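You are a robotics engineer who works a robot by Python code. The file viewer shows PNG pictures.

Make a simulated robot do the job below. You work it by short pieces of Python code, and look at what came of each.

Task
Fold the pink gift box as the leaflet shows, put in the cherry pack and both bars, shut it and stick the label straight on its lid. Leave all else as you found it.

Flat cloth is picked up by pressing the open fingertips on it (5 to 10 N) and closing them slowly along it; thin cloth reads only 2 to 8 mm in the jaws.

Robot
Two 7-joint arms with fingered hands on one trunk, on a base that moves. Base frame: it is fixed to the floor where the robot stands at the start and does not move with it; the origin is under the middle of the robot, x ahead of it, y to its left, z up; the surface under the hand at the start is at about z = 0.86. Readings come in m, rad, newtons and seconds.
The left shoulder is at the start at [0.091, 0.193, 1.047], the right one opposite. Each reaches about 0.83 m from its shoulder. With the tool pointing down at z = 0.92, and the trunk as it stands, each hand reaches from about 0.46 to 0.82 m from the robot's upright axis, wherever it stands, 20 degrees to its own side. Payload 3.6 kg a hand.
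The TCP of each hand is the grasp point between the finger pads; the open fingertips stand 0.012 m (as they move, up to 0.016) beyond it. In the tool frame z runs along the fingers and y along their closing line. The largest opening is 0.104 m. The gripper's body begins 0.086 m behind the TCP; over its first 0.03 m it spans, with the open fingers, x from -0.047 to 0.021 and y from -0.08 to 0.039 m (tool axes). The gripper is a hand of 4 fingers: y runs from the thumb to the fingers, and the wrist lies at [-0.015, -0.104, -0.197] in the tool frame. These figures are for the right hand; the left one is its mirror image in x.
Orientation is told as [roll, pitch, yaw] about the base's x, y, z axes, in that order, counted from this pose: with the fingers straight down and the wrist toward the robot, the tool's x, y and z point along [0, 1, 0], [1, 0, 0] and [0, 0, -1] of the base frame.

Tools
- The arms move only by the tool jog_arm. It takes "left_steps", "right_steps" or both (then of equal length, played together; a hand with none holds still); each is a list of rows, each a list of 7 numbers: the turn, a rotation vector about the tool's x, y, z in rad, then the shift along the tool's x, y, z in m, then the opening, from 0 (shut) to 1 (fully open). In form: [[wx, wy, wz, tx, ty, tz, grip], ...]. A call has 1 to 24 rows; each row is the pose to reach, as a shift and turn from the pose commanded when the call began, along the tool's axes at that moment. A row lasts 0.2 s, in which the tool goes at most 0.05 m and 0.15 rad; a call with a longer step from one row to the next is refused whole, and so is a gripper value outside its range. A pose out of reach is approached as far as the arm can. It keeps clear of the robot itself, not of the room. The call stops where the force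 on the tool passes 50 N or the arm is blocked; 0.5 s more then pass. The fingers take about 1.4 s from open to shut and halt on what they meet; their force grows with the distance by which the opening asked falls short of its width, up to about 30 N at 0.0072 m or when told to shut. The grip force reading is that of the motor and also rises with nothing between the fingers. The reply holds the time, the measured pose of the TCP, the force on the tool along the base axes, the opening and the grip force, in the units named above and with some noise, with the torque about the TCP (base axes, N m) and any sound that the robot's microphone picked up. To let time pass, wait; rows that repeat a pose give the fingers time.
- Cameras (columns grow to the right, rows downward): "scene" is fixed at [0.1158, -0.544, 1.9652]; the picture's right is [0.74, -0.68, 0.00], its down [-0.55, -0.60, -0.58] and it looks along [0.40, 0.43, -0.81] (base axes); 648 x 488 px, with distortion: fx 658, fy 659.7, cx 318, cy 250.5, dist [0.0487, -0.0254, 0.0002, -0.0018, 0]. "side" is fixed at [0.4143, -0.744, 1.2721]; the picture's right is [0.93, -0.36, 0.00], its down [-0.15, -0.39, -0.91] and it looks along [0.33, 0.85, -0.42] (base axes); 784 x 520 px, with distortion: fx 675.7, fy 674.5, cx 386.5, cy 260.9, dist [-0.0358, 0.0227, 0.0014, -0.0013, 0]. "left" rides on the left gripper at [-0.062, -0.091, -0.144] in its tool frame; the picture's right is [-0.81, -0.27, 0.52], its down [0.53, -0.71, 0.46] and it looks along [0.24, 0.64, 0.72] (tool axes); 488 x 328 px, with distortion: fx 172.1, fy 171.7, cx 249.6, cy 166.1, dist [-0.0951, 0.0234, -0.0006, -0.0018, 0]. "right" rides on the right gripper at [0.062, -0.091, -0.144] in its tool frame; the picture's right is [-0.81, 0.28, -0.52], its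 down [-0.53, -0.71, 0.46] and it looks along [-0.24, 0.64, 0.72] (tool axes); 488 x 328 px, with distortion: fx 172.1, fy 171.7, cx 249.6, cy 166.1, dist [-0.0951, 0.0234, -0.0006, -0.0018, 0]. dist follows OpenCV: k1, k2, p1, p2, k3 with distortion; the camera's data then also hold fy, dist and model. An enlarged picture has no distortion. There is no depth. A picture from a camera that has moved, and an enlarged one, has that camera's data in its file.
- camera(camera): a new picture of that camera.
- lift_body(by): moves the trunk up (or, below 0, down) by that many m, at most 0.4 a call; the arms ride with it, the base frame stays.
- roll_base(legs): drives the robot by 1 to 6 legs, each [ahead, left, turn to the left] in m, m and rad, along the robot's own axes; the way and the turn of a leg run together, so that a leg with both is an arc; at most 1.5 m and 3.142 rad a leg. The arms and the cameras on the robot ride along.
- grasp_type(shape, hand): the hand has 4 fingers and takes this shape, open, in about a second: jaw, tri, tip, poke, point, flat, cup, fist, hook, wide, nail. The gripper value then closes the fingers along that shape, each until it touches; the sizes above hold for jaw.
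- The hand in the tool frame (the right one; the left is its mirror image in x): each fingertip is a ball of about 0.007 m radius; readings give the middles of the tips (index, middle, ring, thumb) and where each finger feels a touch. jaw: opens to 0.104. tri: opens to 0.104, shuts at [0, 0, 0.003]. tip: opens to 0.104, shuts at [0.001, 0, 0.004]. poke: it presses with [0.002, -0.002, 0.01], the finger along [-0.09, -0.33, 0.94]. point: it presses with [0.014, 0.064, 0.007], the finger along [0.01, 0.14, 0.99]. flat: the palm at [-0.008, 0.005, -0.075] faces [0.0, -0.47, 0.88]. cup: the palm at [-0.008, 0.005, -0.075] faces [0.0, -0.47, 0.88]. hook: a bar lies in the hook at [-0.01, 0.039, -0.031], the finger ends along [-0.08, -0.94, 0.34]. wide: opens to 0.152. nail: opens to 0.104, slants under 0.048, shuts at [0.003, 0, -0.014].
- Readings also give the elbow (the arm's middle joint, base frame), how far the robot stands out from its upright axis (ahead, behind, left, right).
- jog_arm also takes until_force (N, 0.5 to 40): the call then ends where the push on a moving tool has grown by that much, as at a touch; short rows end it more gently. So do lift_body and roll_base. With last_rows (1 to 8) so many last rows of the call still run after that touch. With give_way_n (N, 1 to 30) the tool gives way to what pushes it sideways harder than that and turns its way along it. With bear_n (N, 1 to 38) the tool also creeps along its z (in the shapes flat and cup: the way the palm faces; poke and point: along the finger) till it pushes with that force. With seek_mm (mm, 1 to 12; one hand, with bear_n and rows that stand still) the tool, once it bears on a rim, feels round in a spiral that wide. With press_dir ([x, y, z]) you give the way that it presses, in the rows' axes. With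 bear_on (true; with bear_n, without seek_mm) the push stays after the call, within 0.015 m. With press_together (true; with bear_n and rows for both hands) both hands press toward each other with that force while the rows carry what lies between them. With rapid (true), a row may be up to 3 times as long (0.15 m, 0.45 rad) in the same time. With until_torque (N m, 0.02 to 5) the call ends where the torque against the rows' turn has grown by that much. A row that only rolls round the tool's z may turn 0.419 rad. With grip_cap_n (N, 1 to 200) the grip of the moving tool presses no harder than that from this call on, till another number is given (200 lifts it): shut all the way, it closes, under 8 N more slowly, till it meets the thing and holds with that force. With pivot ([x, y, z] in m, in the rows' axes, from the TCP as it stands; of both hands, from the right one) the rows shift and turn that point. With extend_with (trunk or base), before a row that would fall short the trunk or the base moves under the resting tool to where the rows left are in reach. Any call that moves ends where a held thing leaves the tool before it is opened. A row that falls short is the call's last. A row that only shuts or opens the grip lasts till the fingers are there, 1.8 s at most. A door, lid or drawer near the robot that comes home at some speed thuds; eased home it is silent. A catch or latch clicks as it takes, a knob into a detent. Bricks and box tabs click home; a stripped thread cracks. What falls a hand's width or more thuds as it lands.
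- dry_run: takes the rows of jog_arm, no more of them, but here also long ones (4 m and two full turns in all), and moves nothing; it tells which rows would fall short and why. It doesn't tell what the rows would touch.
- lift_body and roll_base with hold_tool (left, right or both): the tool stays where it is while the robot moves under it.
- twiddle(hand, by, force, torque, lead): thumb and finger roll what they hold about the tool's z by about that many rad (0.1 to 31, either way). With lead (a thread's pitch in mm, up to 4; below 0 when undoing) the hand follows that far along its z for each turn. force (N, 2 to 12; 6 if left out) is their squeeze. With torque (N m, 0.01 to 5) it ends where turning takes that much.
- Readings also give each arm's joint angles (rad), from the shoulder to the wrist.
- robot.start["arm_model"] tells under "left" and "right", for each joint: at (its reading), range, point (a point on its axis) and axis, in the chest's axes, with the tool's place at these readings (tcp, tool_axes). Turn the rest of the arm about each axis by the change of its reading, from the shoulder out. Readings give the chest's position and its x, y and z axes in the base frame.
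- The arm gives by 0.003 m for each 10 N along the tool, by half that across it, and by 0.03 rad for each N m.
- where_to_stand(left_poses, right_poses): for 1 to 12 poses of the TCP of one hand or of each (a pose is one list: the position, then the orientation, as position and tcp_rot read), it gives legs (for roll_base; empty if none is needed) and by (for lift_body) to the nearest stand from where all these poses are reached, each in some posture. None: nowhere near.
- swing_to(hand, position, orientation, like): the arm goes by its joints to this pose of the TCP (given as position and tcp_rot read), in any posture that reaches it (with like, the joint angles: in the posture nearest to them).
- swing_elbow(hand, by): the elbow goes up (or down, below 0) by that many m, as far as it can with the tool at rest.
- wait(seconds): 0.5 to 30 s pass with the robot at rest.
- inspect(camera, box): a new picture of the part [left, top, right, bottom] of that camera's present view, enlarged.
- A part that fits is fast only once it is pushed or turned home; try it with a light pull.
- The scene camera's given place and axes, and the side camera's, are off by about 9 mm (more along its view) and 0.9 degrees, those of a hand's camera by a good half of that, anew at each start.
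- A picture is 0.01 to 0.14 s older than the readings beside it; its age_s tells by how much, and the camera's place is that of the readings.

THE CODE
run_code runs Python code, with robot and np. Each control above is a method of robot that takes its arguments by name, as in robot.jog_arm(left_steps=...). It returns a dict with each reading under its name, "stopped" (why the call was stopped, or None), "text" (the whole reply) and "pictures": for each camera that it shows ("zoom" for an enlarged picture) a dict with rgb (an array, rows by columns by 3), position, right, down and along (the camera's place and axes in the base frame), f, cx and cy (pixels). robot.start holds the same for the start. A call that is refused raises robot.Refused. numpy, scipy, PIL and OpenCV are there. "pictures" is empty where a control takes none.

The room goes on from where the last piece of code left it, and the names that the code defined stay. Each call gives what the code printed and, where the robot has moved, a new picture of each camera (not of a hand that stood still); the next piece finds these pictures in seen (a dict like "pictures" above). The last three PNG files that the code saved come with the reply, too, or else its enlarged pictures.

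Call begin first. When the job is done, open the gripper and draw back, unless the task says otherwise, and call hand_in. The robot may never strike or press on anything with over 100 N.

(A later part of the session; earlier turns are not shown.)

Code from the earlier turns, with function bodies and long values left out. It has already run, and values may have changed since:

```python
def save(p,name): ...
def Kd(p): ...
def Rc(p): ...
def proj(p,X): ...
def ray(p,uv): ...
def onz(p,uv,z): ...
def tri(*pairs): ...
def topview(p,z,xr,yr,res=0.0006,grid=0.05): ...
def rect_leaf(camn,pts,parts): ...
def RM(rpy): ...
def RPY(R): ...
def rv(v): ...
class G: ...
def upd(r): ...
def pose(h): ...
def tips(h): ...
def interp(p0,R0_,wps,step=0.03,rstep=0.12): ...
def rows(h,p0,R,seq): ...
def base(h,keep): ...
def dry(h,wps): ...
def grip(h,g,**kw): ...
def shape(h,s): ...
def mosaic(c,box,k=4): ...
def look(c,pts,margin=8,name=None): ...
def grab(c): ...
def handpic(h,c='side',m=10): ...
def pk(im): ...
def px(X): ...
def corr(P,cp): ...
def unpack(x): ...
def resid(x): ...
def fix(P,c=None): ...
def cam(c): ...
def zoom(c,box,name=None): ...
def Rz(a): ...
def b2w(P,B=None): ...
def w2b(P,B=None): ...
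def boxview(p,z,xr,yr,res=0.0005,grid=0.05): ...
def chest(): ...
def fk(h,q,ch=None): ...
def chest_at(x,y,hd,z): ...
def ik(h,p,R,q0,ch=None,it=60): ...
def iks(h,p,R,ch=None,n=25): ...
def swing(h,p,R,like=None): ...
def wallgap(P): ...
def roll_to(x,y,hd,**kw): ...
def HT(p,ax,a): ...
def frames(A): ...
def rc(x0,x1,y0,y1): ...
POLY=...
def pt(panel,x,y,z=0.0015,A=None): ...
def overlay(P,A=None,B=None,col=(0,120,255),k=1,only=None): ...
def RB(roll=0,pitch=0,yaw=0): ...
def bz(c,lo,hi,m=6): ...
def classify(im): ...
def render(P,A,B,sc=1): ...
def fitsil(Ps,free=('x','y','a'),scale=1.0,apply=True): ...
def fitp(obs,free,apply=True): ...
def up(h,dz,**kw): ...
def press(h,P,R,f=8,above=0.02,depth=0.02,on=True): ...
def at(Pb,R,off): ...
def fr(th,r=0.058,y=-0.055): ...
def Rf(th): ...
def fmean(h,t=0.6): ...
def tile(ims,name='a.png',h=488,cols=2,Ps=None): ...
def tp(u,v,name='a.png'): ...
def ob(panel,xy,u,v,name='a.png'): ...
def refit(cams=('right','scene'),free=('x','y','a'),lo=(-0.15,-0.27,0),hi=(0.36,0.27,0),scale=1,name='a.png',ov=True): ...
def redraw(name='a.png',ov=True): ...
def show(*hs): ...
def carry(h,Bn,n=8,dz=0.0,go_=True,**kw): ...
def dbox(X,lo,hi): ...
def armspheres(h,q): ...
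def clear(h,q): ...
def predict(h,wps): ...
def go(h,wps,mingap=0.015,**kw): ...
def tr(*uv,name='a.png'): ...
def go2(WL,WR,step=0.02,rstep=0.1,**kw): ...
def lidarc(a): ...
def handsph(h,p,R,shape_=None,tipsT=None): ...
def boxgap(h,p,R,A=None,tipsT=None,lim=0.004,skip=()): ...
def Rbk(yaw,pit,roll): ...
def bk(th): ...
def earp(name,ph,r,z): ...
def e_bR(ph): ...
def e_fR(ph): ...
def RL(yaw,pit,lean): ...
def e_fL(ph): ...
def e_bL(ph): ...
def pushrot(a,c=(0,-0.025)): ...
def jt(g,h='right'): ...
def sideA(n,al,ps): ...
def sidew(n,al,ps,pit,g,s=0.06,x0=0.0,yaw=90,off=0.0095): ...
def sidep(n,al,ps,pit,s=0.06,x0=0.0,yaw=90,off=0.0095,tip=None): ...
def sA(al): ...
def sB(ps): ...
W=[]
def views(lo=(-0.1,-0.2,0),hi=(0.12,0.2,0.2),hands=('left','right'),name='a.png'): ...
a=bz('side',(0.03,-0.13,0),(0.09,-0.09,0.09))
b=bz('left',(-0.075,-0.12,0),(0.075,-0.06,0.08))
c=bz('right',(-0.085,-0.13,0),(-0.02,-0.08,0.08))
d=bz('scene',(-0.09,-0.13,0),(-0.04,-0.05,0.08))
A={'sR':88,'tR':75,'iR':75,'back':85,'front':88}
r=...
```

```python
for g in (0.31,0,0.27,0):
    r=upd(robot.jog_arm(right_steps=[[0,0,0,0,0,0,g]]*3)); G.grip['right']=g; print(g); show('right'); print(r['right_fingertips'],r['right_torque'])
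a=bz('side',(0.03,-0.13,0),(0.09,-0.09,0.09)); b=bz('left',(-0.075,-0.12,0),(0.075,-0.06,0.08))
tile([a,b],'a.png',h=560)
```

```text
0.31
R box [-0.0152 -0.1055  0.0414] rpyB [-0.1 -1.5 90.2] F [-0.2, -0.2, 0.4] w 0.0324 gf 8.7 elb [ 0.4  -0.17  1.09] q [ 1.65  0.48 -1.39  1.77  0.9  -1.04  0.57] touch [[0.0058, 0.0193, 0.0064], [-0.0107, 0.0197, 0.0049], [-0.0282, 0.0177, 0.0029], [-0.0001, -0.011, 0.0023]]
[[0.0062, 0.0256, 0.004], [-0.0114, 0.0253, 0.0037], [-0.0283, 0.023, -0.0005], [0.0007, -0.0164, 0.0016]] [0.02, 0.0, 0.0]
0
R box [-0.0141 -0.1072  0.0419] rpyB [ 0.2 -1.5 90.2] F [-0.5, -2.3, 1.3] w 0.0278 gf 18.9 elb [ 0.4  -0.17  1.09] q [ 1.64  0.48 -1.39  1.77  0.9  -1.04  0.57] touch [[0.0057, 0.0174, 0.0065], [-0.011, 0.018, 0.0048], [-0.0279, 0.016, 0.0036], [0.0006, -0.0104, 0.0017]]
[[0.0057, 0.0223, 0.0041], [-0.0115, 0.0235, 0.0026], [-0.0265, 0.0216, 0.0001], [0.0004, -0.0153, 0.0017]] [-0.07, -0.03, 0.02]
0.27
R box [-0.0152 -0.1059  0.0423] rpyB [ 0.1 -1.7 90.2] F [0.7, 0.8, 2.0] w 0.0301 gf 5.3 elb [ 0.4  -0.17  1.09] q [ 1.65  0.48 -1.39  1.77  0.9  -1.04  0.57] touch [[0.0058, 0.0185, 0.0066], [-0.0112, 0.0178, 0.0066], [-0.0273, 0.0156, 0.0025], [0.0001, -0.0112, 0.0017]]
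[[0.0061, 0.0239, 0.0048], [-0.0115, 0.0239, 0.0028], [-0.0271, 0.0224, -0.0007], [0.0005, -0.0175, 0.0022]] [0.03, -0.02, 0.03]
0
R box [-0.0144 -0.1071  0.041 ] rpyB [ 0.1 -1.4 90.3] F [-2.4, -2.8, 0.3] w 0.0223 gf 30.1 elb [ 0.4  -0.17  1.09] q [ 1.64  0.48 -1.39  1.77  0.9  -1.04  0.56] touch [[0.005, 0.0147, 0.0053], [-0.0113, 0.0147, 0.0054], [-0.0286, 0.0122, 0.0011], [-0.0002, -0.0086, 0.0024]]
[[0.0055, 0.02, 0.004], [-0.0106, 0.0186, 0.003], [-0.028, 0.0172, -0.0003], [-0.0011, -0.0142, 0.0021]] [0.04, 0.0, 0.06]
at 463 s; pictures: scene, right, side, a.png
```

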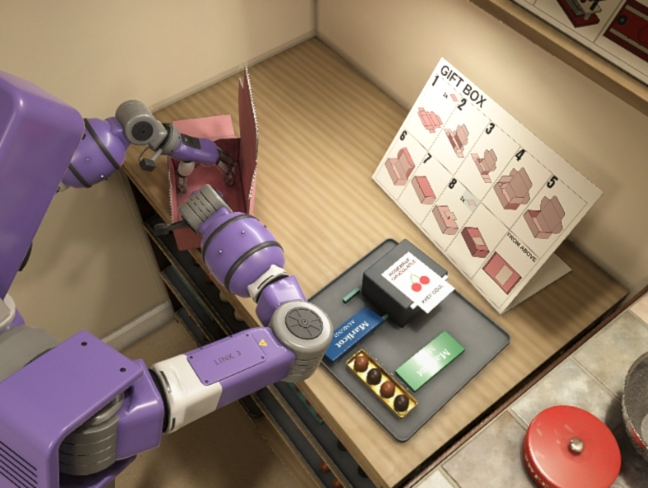

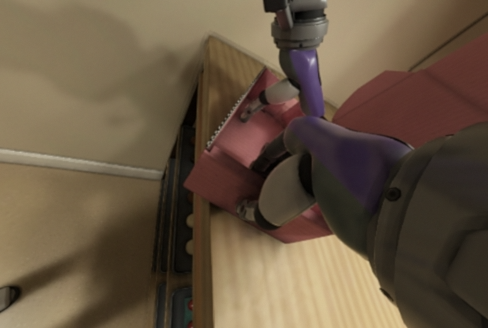

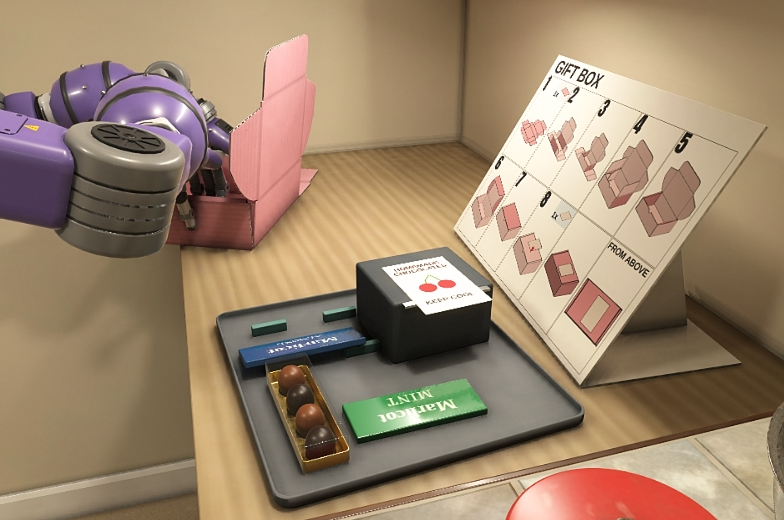

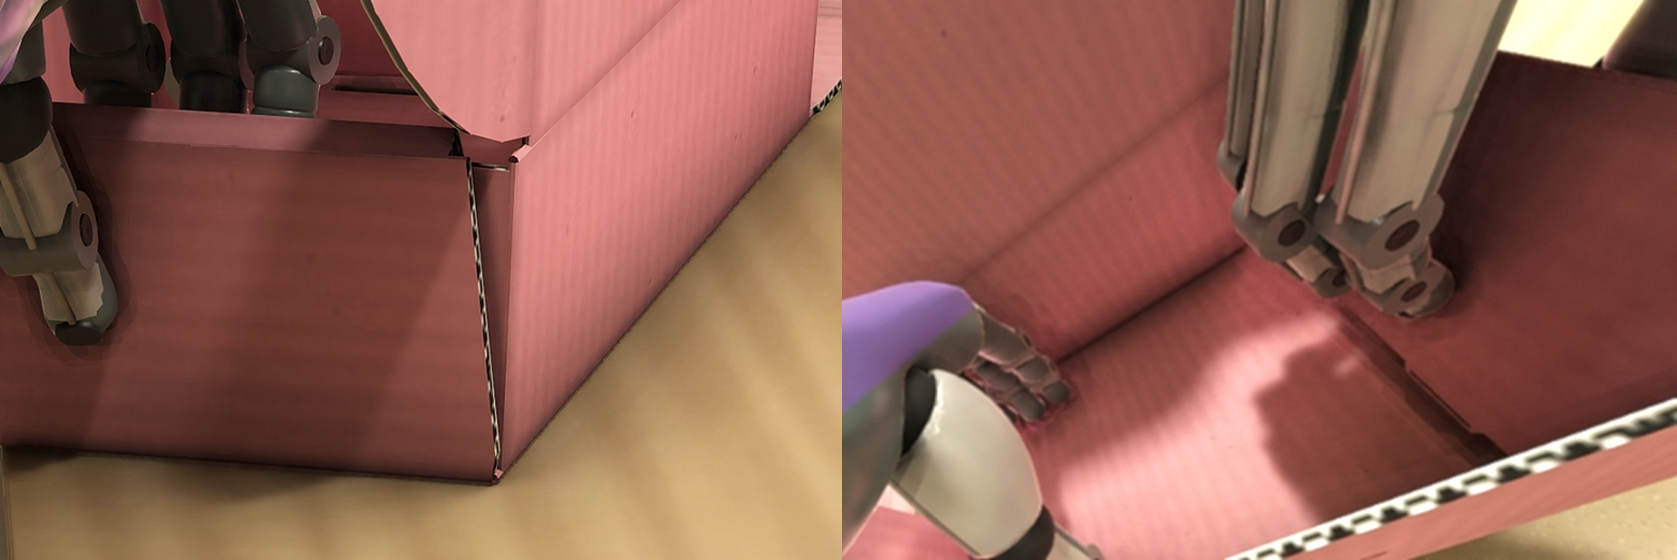

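```python
def snd(r): return [l for l in r['text'].split('\n') if any(w in l.lower() for w in ('sound','heard','click','thud','micro','crack'))]
for i in range(2):
    w=G.st['right_grip_width']; g=max(0,(w-0.0005)/0.104)
    p,R=pose('right'); pb=w2b(p); pb[1]=-0.1175+w/2*0.8+0.001; pb[2]-=0.001
    r=go('right',[(b2w(pb),RB(0,-1,90),g)]*3,quiet=True); print('ease',r['right_grip_width'],r['right_grip_force'],snd(r))
    r=upd(robot.jog_arm(right_steps=[[0,0,0,0,0,0,0]]*3)); G.grip['right']=0; show('right'); print(r['right_torque'],snd(r))
a=bz('side',(0.03,-0.13,0),(0.09,-0.09,0.09)); b=bz('left',(-0.075,-0.12,0),(0.075,-0.06,0.08))
tile([a,b],'a.png',h=560)
```

```text
ease 0.0235 9.6 []
R box [-0.0143 -0.1088  0.0395] rpyB [ 0.2 -1.1 90. ] F [-2.9, -2.3, 1.0] w 0.0199 gf 30.1 elb [ 0.4  -0.18  1.09] q [ 1.64  0.48 -1.39  1.77  0.9  -1.05  0.57] touch [[0.0065, 0.0129, 0.005], [-0.0102, 0.0134, 0.0042], [-0.028, 0.0111, 0.001], [0.0013, -0.0087, 0.002]]
[-0.03, -0.06, 0.11] []
ease 0.0222 12.5 []
R box [-0.0152 -0.1086  0.0373] rpyB [ 0.2 -0.7 90.1] F [-5.3, -3.5, 2.2] w 0.0153 gf 29.7 elb [ 0.4  -0.17  1.09] q [ 1.64  0.48 -1.4   1.76  0.9  -1.05  0.56] touch [[0.0046, 0.0094, 0.0043], [-0.0117, 0.0098, 0.0036], [-0.0269, 0.0087, 0.0007], [-0.0007, -0.0082, 0.002]]
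[-0.03, 0.04, 0.15] []
at 467 s; pictures: scene, right, side, a.png
```

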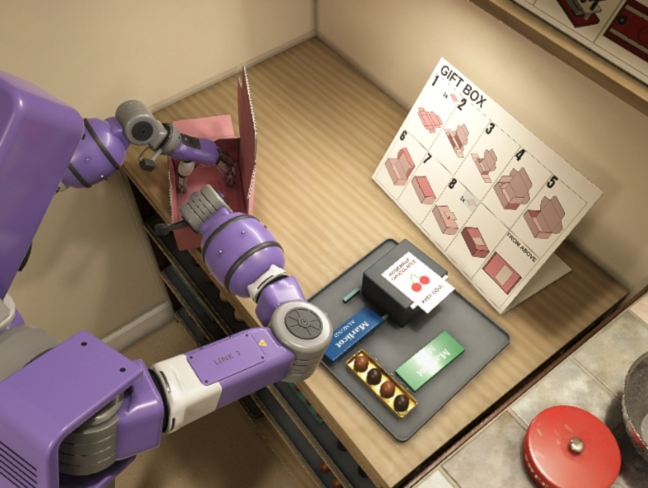

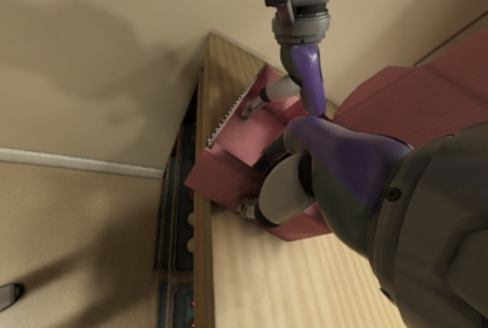

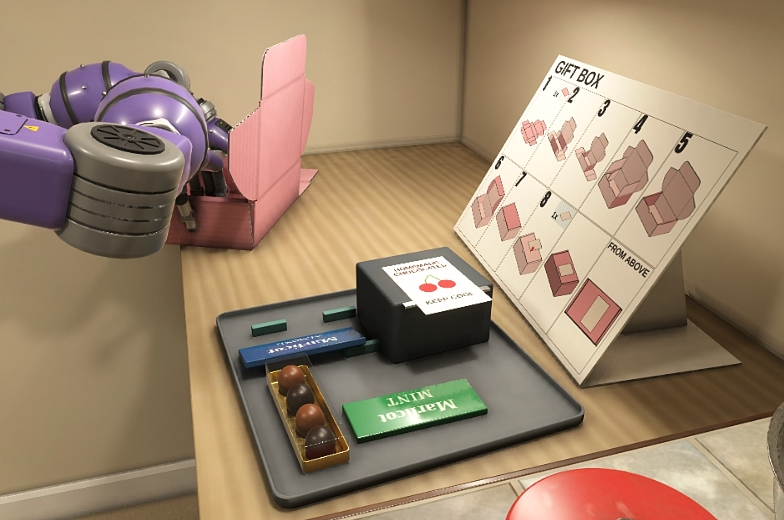

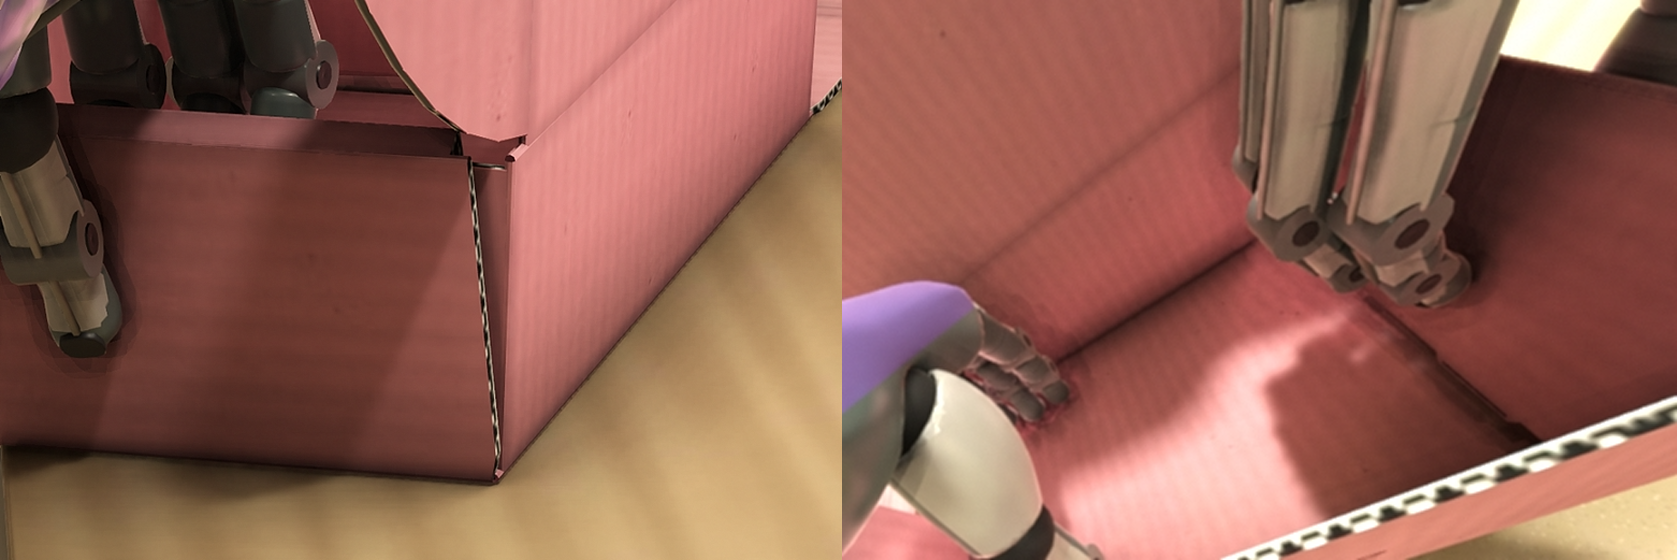

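```python
for i in range(2):
    w=G.st['right_grip_width']; g=max(0,(w-0.0005)/0.104)
    p,R=pose('right'); pb=w2b(p); pb[1]=-0.1185+w/2*0.8+0.001; pb[2]-=0.001
    r=go('right',[(b2w(pb),RB(0,-1,90),g)]*3,quiet=True); print('ease',r['right_grip_width'],r['right_grip_force'],snd(r))
    r=upd(robot.jog_arm(right_steps=[[0,0,0,0,0,0,0]]*3)); G.grip['right']=0; show('right'); print(r['right_torque'],snd(r))
    if snd(r): break
a=bz('side',(0.03,-0.13,0),(0.09,-0.09,0.09)); b=bz('left',(-0.075,-0.12,0),(0.075,-0.06,0.08))
tile([a,b],'a.png',h=560)
```

```text
ease 0.0158 9.2 []
R box [-0.0132 -0.111   0.0351] rpyB [-0.4 -1.  89.8] F [-4.7, -5.5, -0.2] w 0.0107 gf 30.1 elb [ 0.4  -0.17  1.09] q [ 1.64  0.48 -1.4   1.78  0.88 -1.05  0.58] touch [[0.006, 0.0051, 0.0032], [-0.0116, 0.0053, 0.0017], [-0.0274, 0.0063, -0.0013], [0.0012, -0.004, 0.0013]]
[-0.03, 0.06, 0.08] []
ease 0.0118 6.8 []
R box [-0.0112 -0.111   0.0353] rpyB [-0.1 -1.2 89.5] F [-0.3, -3.3, 0.7] w 0.0071 gf 30.1 elb [ 0.4  -0.18  1.09] q [ 1.63  0.49 -1.39  1.78  0.88 -1.05  0.58] touch [[0.0091, 0.0048, 0.0027], [-0.0101, 0.0052, 0.0032], [-0.0285, 0.0057, -0.0006], [0.0025, -0.0043, 0.0021]]
[0.0, -0.04, -0.01] []
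at 471 s; pictures: scene, right, side, a.png
```

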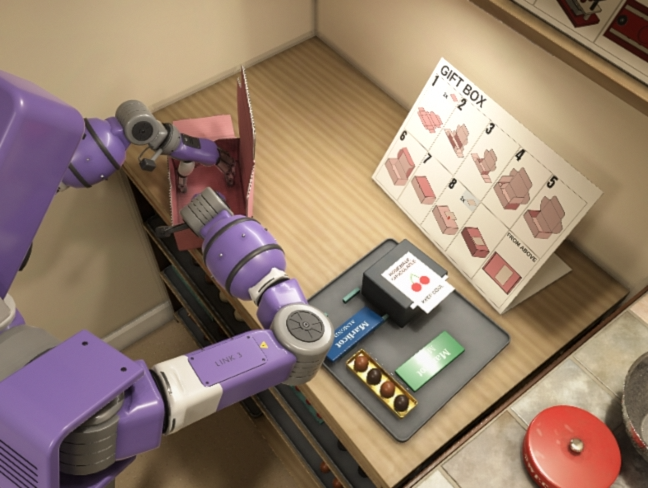

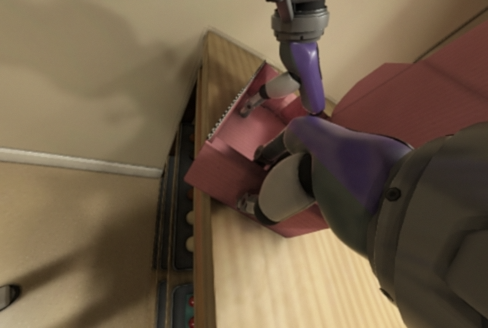

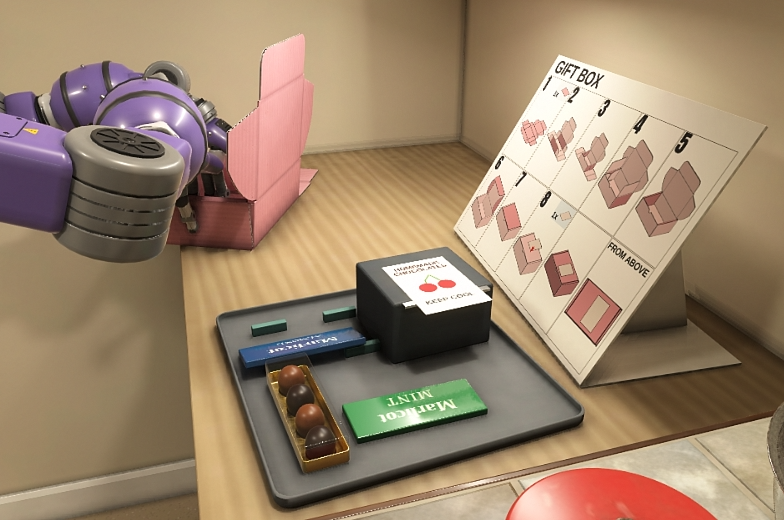

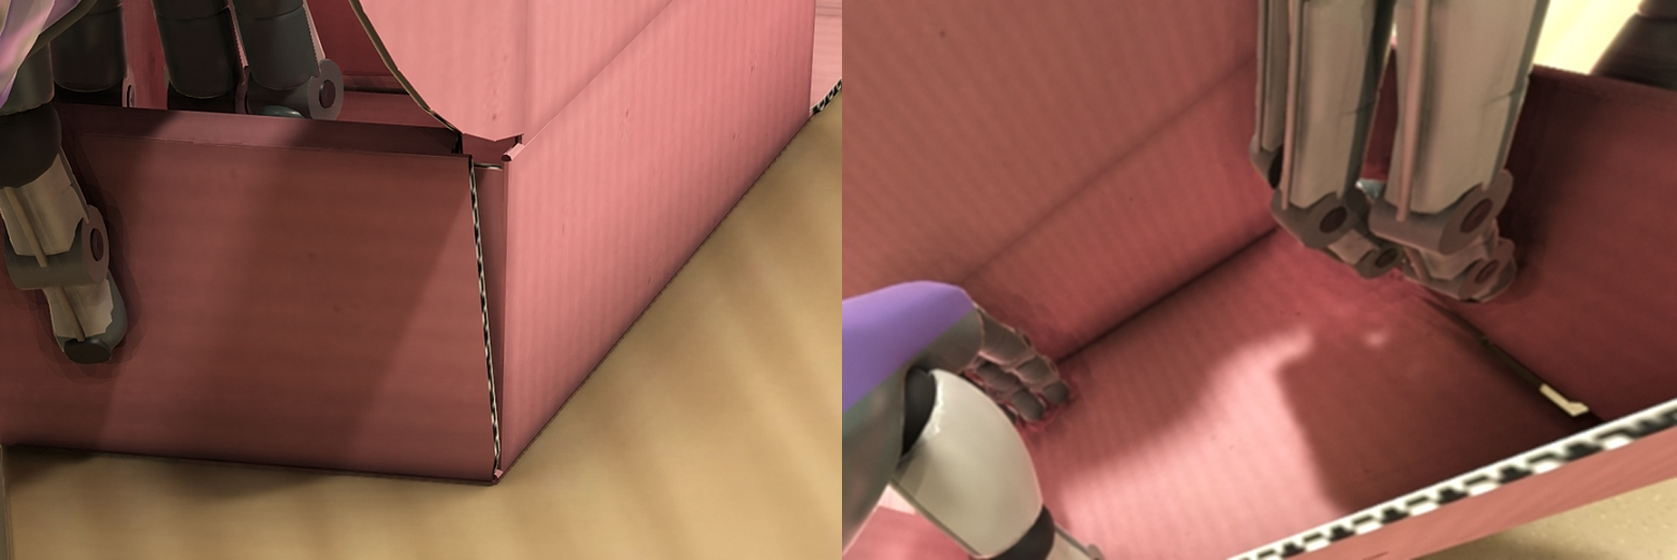

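```python
b0=bz('left',(-0.06,-0.115,0),(-0.015,-0.1,0.012))
p,R=pose('right')
r=go('right',[(p-[0,0,0.006],R,0)],step=0.001,until_force=12); print(snd(r))
a=bz('side',(0.03,-0.13,0),(0.09,-0.09,0.09)); b=bz('left',(-0.06,-0.115,0),(-0.015,-0.1,0.012))
tile([b0,b,a],'a.png',h=480)
print(r['text'][-400:])
```

```text
R box [-0.0132 -0.1118  0.0355] rpyB [ 0.  -1.4 90. ] F [1.0, -3.6, 10.8] w 0.0073 gf 29.9 elb [ 0.4  -0.18  1.08] q [ 1.63  0.49 -1.39  1.78  0.88 -1.04  0.57] touch [[0.0094, 0.0058, 0.0032], [-0.0111, 0.0048, 0.0031], [-0.0268, 0.0056, 0.0003], [0.0001, -0.0035, 0.0023]]
[]
3, 1.782, 0.878, -1.042, 0.574]
right_elbow: [0.4006, -0.179, 1.0841]
right joints allow a turn about the tool's z of: [2.967, -2.094]
trunk travel left (down, up): [-0.423, 0.113]
robot x, y, heading: [-0.0023, 0.0411, 0.259]
stands out: [0.711, 0.26, 0.394, 0.379]
chest position: [0.0423, 0.0513, 1.1996]
chest axes: [[0.8685, 0.2299, -0.4392], [-0.2555, 0.9668, 0.0007], [0.4248, 0.1116, 0.8984]]
at 473 s; pictures: scene, side, a.png
```

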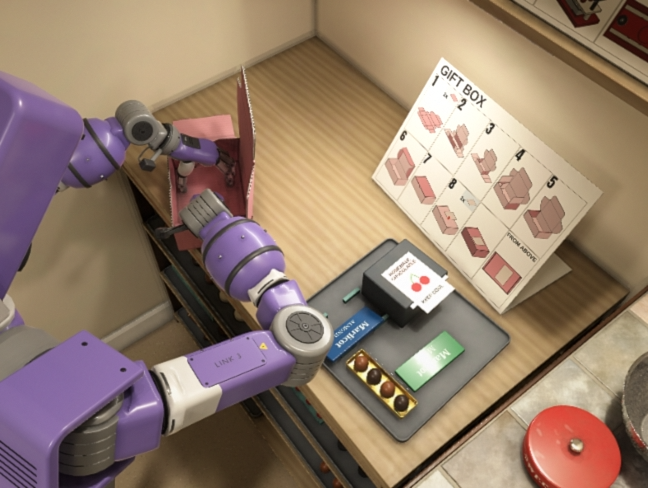

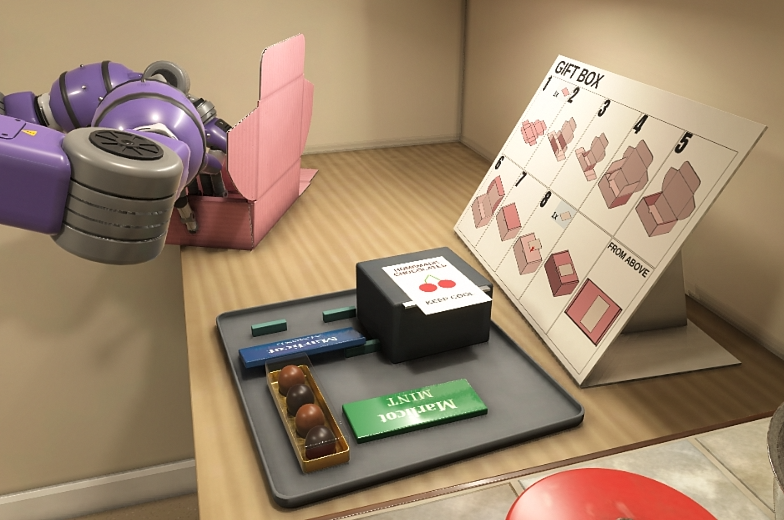

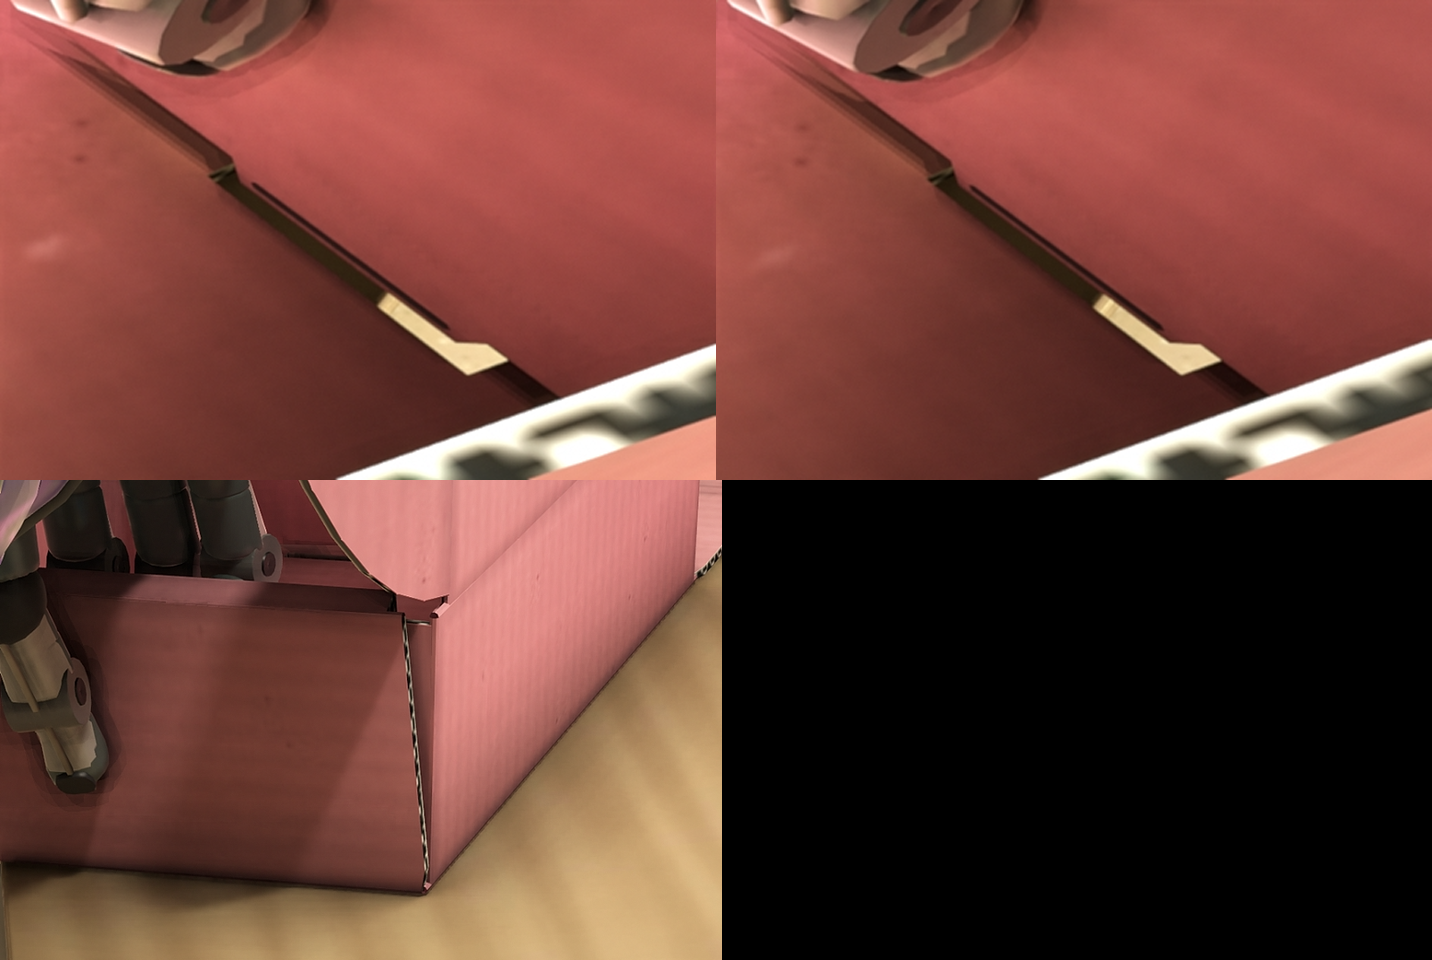

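```python
p,R=pose('right'); pb=w2b(p); pb[1]=-0.1105
r=go('right',[(b2w(pb),R,0.09)]*3); print(snd(r))
b0=bz('left',(-0.06,-0.115,0),(-0.015,-0.1,0.012))
r=go('right',[(b2w(pb),R,0.14)]*3); print(snd(r))
b=bz('left',(-0.06,-0.115,0),(-0.015,-0.1,0.012))
a=bz('side',(0.03,-0.13,0),(0.09,-0.09,0.09))
tile([b0,b,a],'a.png',h=480)
```

```text
R box [-0.0138 -0.1108  0.0309] rpyB [ 0.2 -1.2 89.8] F [-0.8, -0.7, 2.2] w 0.013 gf 15.4 elb [ 0.4  -0.17  1.08] q [ 1.62  0.48 -1.4   1.77  0.87 -1.04  0.57] touch [[0.0069, 0.0048, 0.0038], None, [-0.0276, 0.0045, -0.0006], [0.0001, -0.0046, 0.0024]]
[]
R box [-0.0138 -0.1083  0.0343] rpyB [-0.1 -1.7 89.8] F [-0.3, 0.3, -0.8] w 0.0141 gf 0.2 elb [ 0.4  -0.18  1.08] q [ 1.62  0.49 -1.39  1.78  0.87 -1.04  0.58] touch [[0.007, 0.0064, 0.0042], [-0.0103, 0.0061, 0.0042], [-0.0275, 0.0062, 0.0009], [0.0001, -0.0057, 0.0017]]
[]
at 475 s; pictures: scene, right, side, a.png
```

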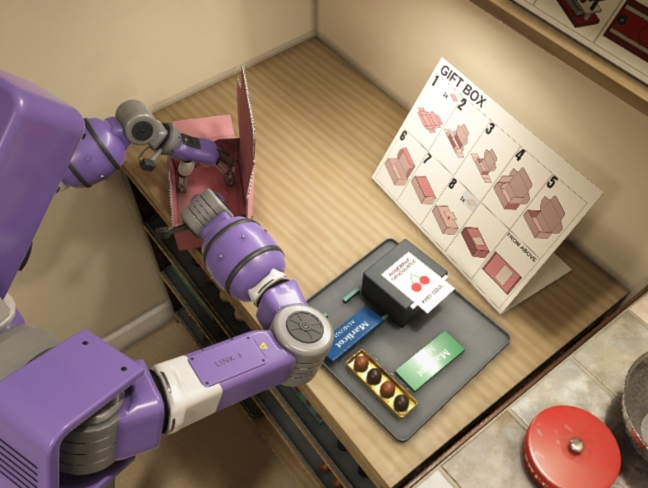

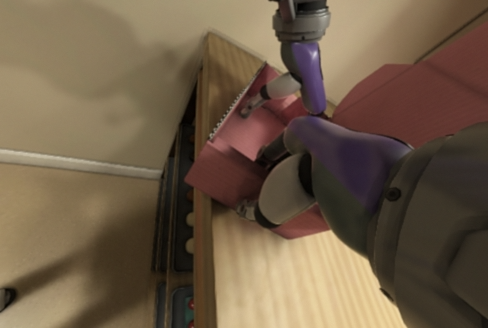

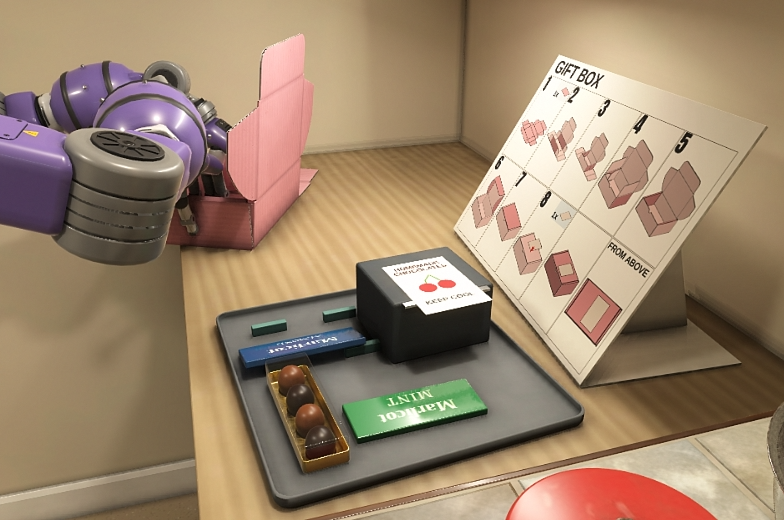

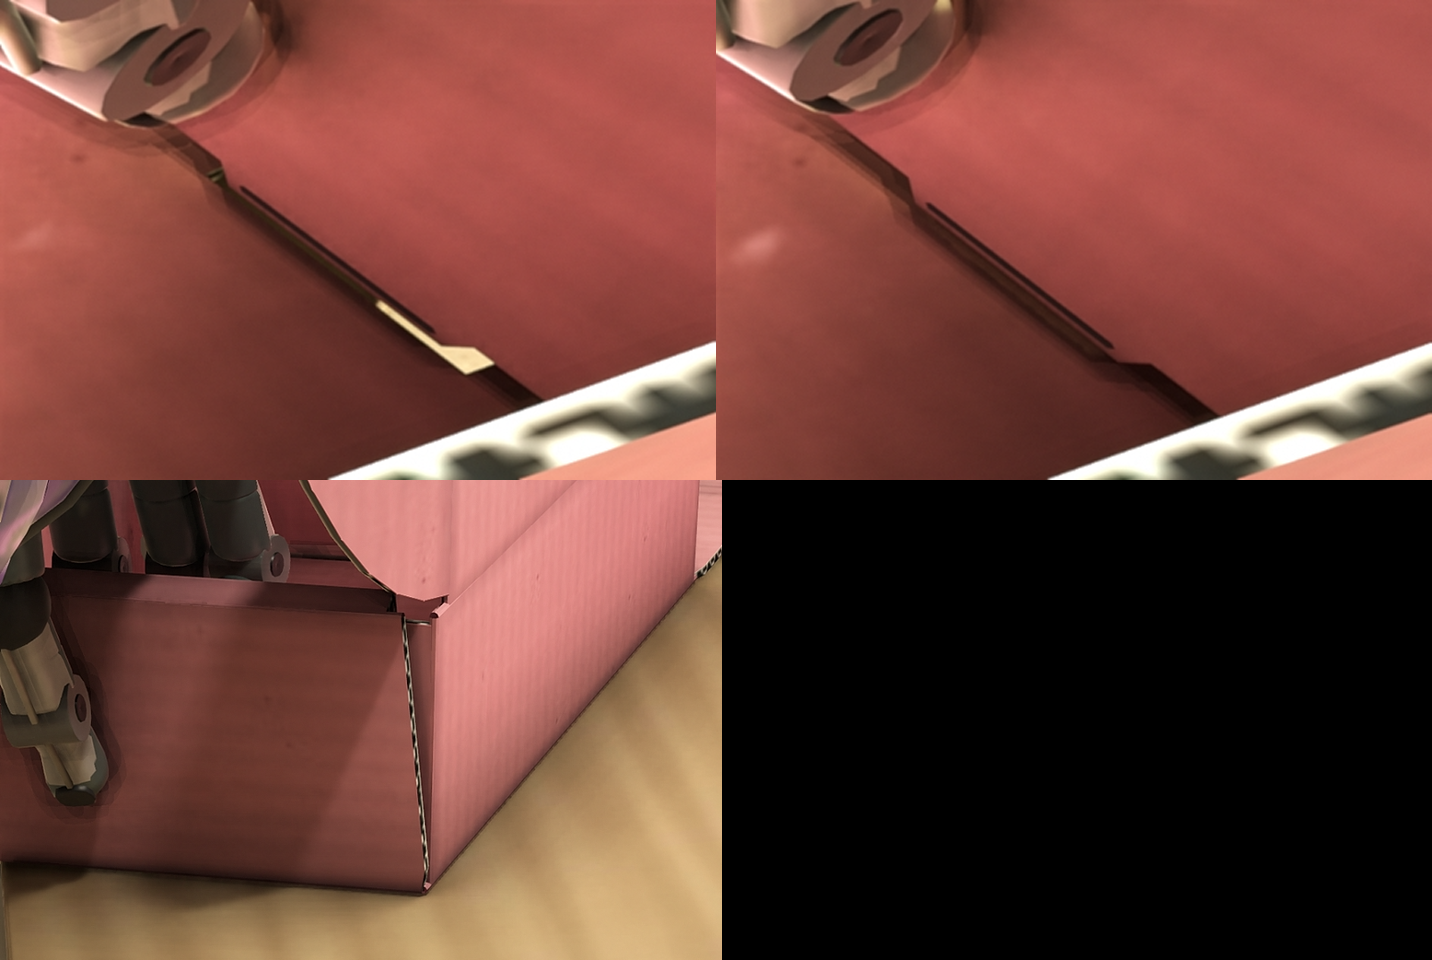

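```python
A={'sR':90,'tR':60,'iR':120,'back':86,'front':88}
for pit in (-25,-20,-15,0,10,15,20,25):
    R=RB(0,pit,90); p,_=at((-0.012,-0.1115,0.036),R,(0,0,0.003))
    print(pit,boxgap('right',p,R,A,jt(0.07),lim=0.006),predict('right',[(p,R)]))
```

```text
-25 {('efR', 'f0'): 5, ('efR', 'tip0'): 4, ('efR', 'f1'): 1, ('efR', 'tip1'): 5, ('efR', 'tip3'): -2, ('ebR', 'f1'): 2, ('ebR', 'f2'): 0, ('ebR', 'tip2'): 3, ('sR', 'tip0'): 6, ('sR', 'f1'): -3, ('sR', 'tip1'): 6, ('sR', 'f2'): -1, ('sR', 'tip2'): 5, ('sR', 'tip3'): -3, ('tR', 'f0'): 2, ('tR', 'f1'): -4, ('tR', 'f2'): -5, ('iR', 'f0'): 1, ('iR', 'tip0'): 0, ('iR', 'f1'): -9, ('iR', 'tip1'): 0, ('iR', 'f2'): -7, ('iR', 'tip2'): -1, ('iR', 'tip3'): 3} {'ok': True, 'near': 'tray', 'gap': 0.092, 'margin': 0.55, 'q': array([ 1.37,  0.66, -1.3 ,  1.96,  0.38, -0.7 ,  0.76]), 'elb': array([ 0.36, -0.24,  1.03])}
-20 {('efR', 'f0'): 6, ('efR', 'tip0'): 4, ('efR', 'f1'): 2, ('efR', 'tip1'): 6, ('efR', 'tip3'): -1, ('ebR', 'f1'): 4, ('ebR', 'f2'): 2, ('ebR', 'tip2'): 4, ('sR', 'tip0'): 6, ('sR', 'f1'): 0, ('sR', 'tip1'): 6, ('sR', 'f2'): 2, ('sR', 'tip2'): 5, ('sR', 'tip3'): -3, ('tR', 'f0'): 6, ('tR', 'f1'): -4, ('tR', 'f2'): -2, ('iR', 'f0'): 2, ('iR', 'tip0'): 0, ('iR', 'f1'): -6, ('iR', 'tip1'): 0, ('iR', 'f2'): -3, ('iR', 'tip2'): 0, ('iR', 'tip3'): 3} {'ok': True, 'near': 'tray', 'gap': 0.101, 'margin': 0.57, 'q': array([ 1.44,  0.63, -1.33,  1.95,  0.5 , -0.77,  0.72]), 'elb': array([ 0.37, -0.23,  1.05])}
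-15 {('efR', 'tip0'): 5, ('efR', 'f1'): 4, ('efR', 'tip1'): 6, ('efR', 'tip3'): -1, ('ebR', 'f1'): 5, ('ebR', 'f2'): 4, ('ebR', 'tip2'): 5, ('sR', 'f1'): 2, ('sR', 'f2'): 5, ('sR', 'tip2'): 6, ('sR', 'tip3'): -2, ('tR', 'f1'): -2, ('tR', 'f2'): 1, ('iR', 'f0'): 3, ('iR', 'tip0'): 0, ('iR', 'f1'): -3, ('iR', 'tip1'): 0, ('iR', 'f2'): -1, ('iR', 'tip2'): 0, ('iR', 'tip3'): 3} {'ok': True, 'near': 'table', 'gap': 0.105, 'margin': 0.6, 'q': array([ 1.5 ,  0.6 , -1.35,  1.92,  0.62, -0.85,  0.68]), 'elb': array([ 0.38, -0.22,  1.06])}
0 {('efR', 'tip0'): 5, ('efR', 'tip1'): 6, ('efR', 'th'): 6, ('efR', 'tip3'): -1, ('ebR', 'tip2'): 6, ('sR', 'th'): 5, ('sR', 'tip3'): -2, ('iR', 'f0'): 5, ('iR', 'tip0'): 1, ('iR', 'f1'): 1, ('iR', 'tip1'): 1, ('iR', 'f2'): 3, ('iR', 'tip2'): 2, ('iR', 'tip3'): 4} {'ok': True, 'near': 'table', 'gap': 0.109, 'margin': 0.75, 'q': array([ 1.65,  0.48, -1.39,  1.77,  0.92, -1.07,  0.56]), 'elb': array([ 0.4 , -0.17,  1.09])}
10 {('efR', 'tip0'): 4, ('efR', 'tip1'): 6, ('efR', 'th'): 4, ('efR', 'tip3'): -1, ('sR', 'tip0'): 6, ('sR', 'tip1'): 6, ('sR', 'th'): 3, ('sR', 'tip3'): -2, ('tR', 'th'): 3, ('iR', 'f0'): 5, ('iR', 'tip0'): 0, ('iR', 'f1'): 2, ('iR', 'tip1'): 0, ('iR', 'f2'): 5, ('iR', 'tip2'): 2, ('iR', 'tip3'): 4} {'ok': True, 'near': 'table', 'gap': 0.106, 'margin': 0.78, 'q': array([ 1.72,  0.38, -1.41,  1.62,  1.08, -1.2 ,  0.48]), 'elb': array([ 0.41, -0.14,  1.1 ])}
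15 {('efR', 'tip0'): 4, ('efR', 'tip1'): 5, ('efR', 'th'): 3, ('efR', 'tip3'): -1, ('sR', 'tip0'): 6, ('sR', 'tip1'): 6, ('sR', 'th'): 0, ('sR', 'tip3'): -2, ('tR', 'th'): 0, ('iR', 'f0'): 5, ('iR', 'tip0'): 0, ('iR', 'f1'): 2, ('iR', 'tip1'): 0, ('iR', 'f2'): 5, ('iR', 'tip2'): 2, ('iR', 'th'): 4, ('iR', 'tip3'): 3} {'ok': True, 'near': 'table', 'gap': 0.105, 'margin': 0.73, 'q': array([ 1.75,  0.32, -1.42,  1.53,  1.15, -1.27,  0.44]), 'elb': array([ 0.41, -0.12,  1.11])}
20 {('efR', 'tip0'): 4, ('efR', 'tip1'): 5, ('efR', 'th'): 1, ('efR', 'tip3'): -1, ('sR', 'tip0'): 5, ('sR', 'tip1'): 5, ('sR', 'th'): -3, ('sR', 'tip3'): -3, ('tR', 'th'): -3, ('iR', 'f0'): 6, ('iR', 'tip0'): 0, ('iR', 'f1'): 3, ('iR', 'tip1'): 0, ('iR', 'f2'): 6, ('iR', 'tip2'): 2, ('iR', 'th'): 1, ('iR', 'tip3'): 3} {'ok': True, 'near': 'table', 'gap': 0.103, 'margin': 0.67, 'q': array([ 1.77,  0.26, -1.43,  1.44,  1.21, -1.33,  0.4 ]), 'elb': array([ 0.41, -0.1 ,  1.12])}
25 {('efR', 'tip0'): 3, ('efR', 'tip1'): 4, ('efR', 'th'): 0, ('efR', 'tip3'): -2, ('ebR', 'tip1'): 6, ('ebR', 'tip2'): 6, ('sR', 'tip0'): 5, ('sR', 'tip1'): 5, ('sR', 'th'): -6, ('sR', 'tip3'): -3, ('tR', 'th'): -6, ('iR', 'f0'): 5, ('iR', 'tip0'): -1, ('iR', 'f1'): 3, ('iR', 'tip1'): -1, ('iR', 'tip2'): 2, ('iR', 'th'): -1, ('iR', 'tip3'): 3} {'ok': True, 'near': 'table', 'gap': 0.099, 'margin': 0.6, 'q': array([ 1.79,  0.2 , -1.44,  1.33,  1.26, -1.4 ,  0.35]), 'elb': array([ 0.41, -0.08,  1.12])}
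at 475 s; pictures: none, as the robot has not moved
```

```python
def wp(pit,y=-0.1112,z=0.033,x=-0.012,yaw=90): 
    return at((x,y,z),RB(0,pit,yaw),(0,0,0.003))
def shut(h,n=3):
    r=upd(robot.jog_arm(**{h+'_steps':[[0,0,0,0,0,0,0]]*n})); G.grip[h]=0; print('shut w',r[h+'_grip_width'],r[h+'_grip_force'],r[h+'_contact_force'],snd(r)); return r
r=go('right',[(*wp(-10,y=-0.110),0.14)],rstep=0.04,step=0.004); print(snd(r))
r=shut('right')
if r['right_grip_width']>0.0085:
    r=go('right',[(*wp(-10),r['right_grip_width']/0.104-0.005)]*3,quiet=True); print(snd(r)); r=shut('right')
b0=bz('left',(-0.06,-0.115,0),(-0.015,-0.1,0.012))
r=go('right',[(*wp(2,z=0.0315),0)],rstep=0.03,step=0.004,until_force=20); print(snd(r),r['right_torque'])
b1=bz('left',(-0.06,-0.115,0),(-0.015,-0.1,0.012))
if not snd(r):
    r=go('right',[(*wp(13,z=0.030),0)],rstep=0.03,step=0.004,until_force=20); print(snd(r),r['right_torque'])
b=bz('left',(-0.06,-0.115,0),(-0.015,-0.1,0.012))
a=bz('side',(0.03,-0.13,0),(0.09,-0.09,0.09))
tile([b0,b1,b,a],'a.png',h=480)
```

```text
R box [-0.0123 -0.1109  0.0376] rpyB [ -0.1 -10.   90.4] F [0.3, 2.4, -2.1] w 0.0141 gf 0.0 elb [ 0.39 -0.2   1.07] q [ 1.55  0.56 -1.37  1.87  0.73 -0.92  0.63] touch [[0.0087, 0.006, 0.0032], None, [-0.0278, 0.0055, -0.0009], None]
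[]
shut w 0.0065 29.9 [-3.7, -2.5, 0.1] []
R box [-0.0136 -0.1097  0.0363] rpyB [ 0.1  1.6 90. ] F [-4.6, -2.0, -0.2] w 0.0059 gf 29.9 elb [ 0.4  -0.17  1.09] q [ 1.65  0.46 -1.39  1.74  0.94 -1.09  0.54] touch [[0.0007, 0.0041, 0.0014], [-0.0109, 0.0037, 0.0025], [-0.0279, 0.0037, -0.0013], [-0.0012, -0.0044, 0.0015]]
[] [0.02, -0.03, 0.12]
R box [-0.0114 -0.1094  0.0354] rpyB [-0.1 12.7 90.1] F [-4.1, 0.0, 3.4] w 0.0062 gf 30.1 elb [ 0.41 -0.13  1.1 ] q [ 1.73  0.35 -1.42  1.56  1.11 -1.23  0.46] touch [[0.0017, 0.0041, 0.0024], [-0.0131, 0.0041, 0.0049], [-0.0272, 0.0025, 0.0006], [-0.0011, -0.0061, 0.0013]]
[] [0.16, -0.22, 0.17]
at 482 s; pictures: scene, right, side, a.png
```

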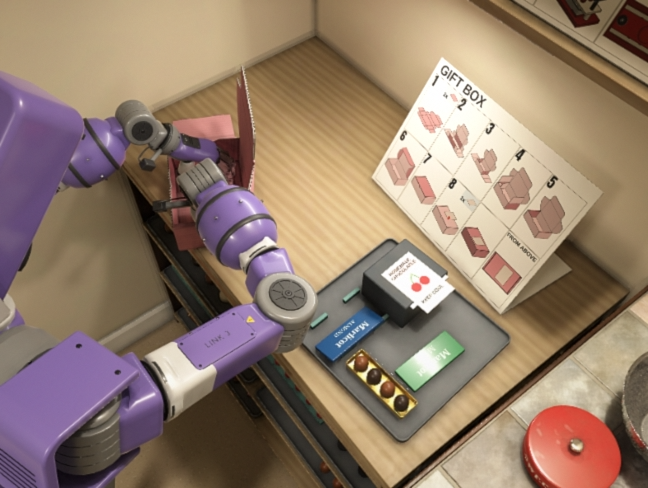

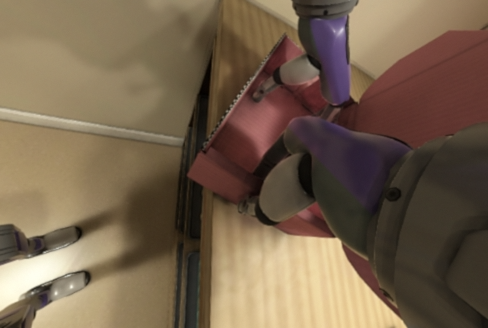

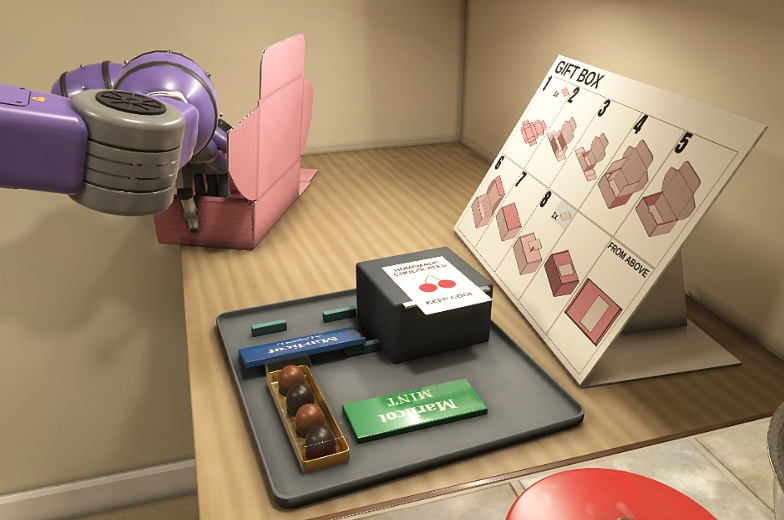

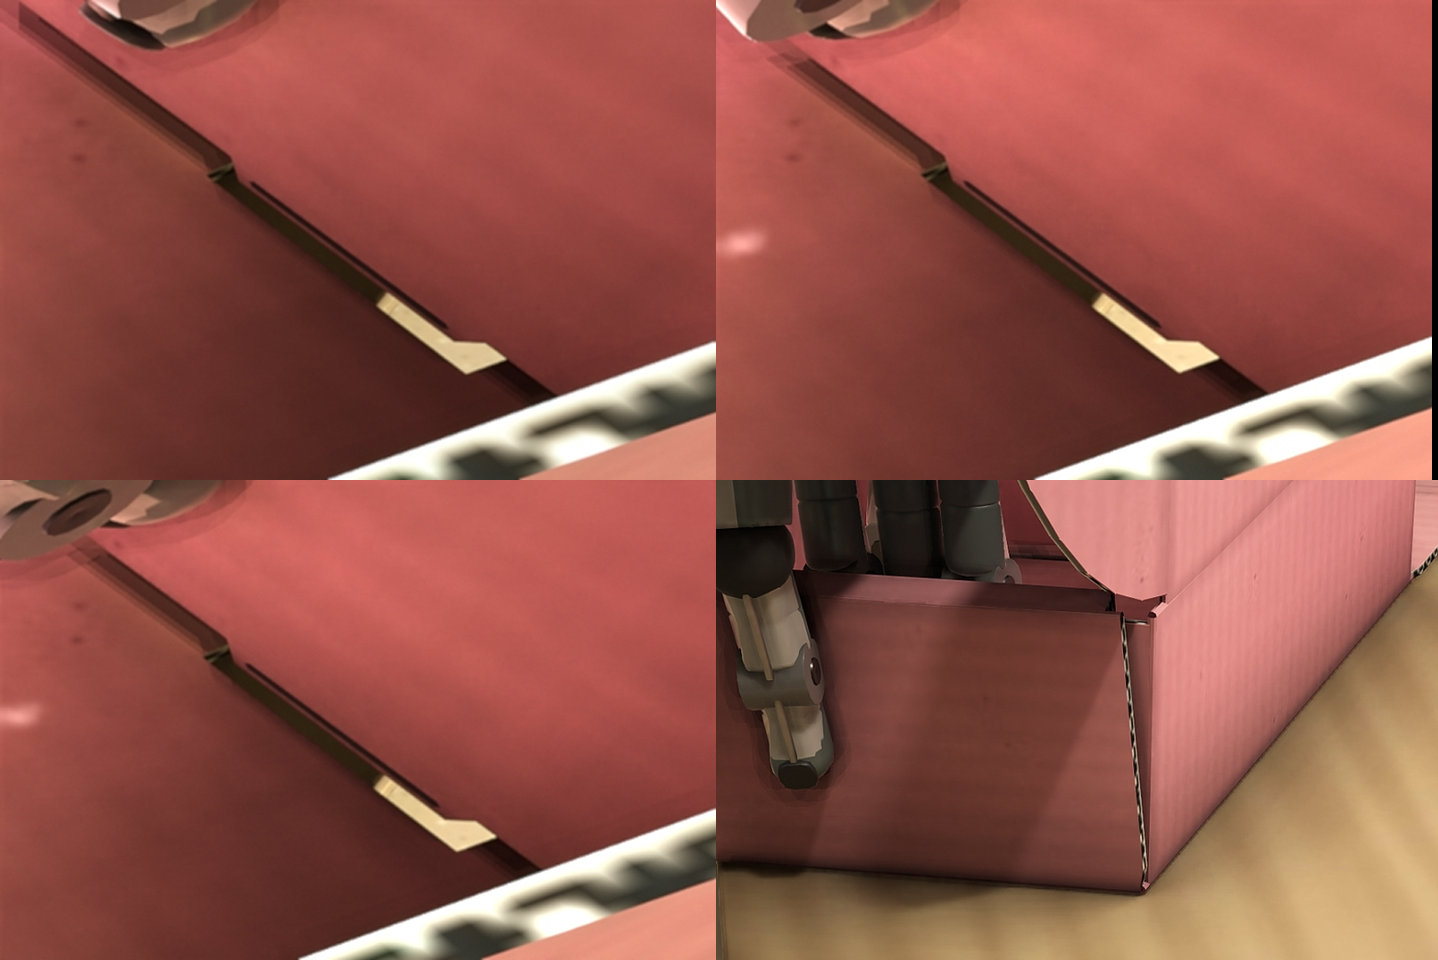

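```python
a=bz('side',(0.062,-0.12,0.062),(0.082,-0.105,0.082),m=3); b=bz('right',(-0.08,-0.12,0.06),(-0.06,-0.10,0.08),m=10); c=bz('scene',(-0.08,-0.12,0.06),(-0.06,-0.10,0.08)); d=bz('side',(-0.08,-0.12,0.062),(-0.06,-0.105,0.082),m=3)
G.Ps=[a,b,c,d]; tile(G.Ps,'a.png',h=560,Ps=G.Ps)
A={'sR':90,'tR':90,'iR':90,'back':87,'front':88}
tile([overlay(P,A,only=['sR','tR','iR','back','front']) for P in G.Ps],'b.png',h=560)
```

```text
at 482 s; pictures: a.png, b.png
```

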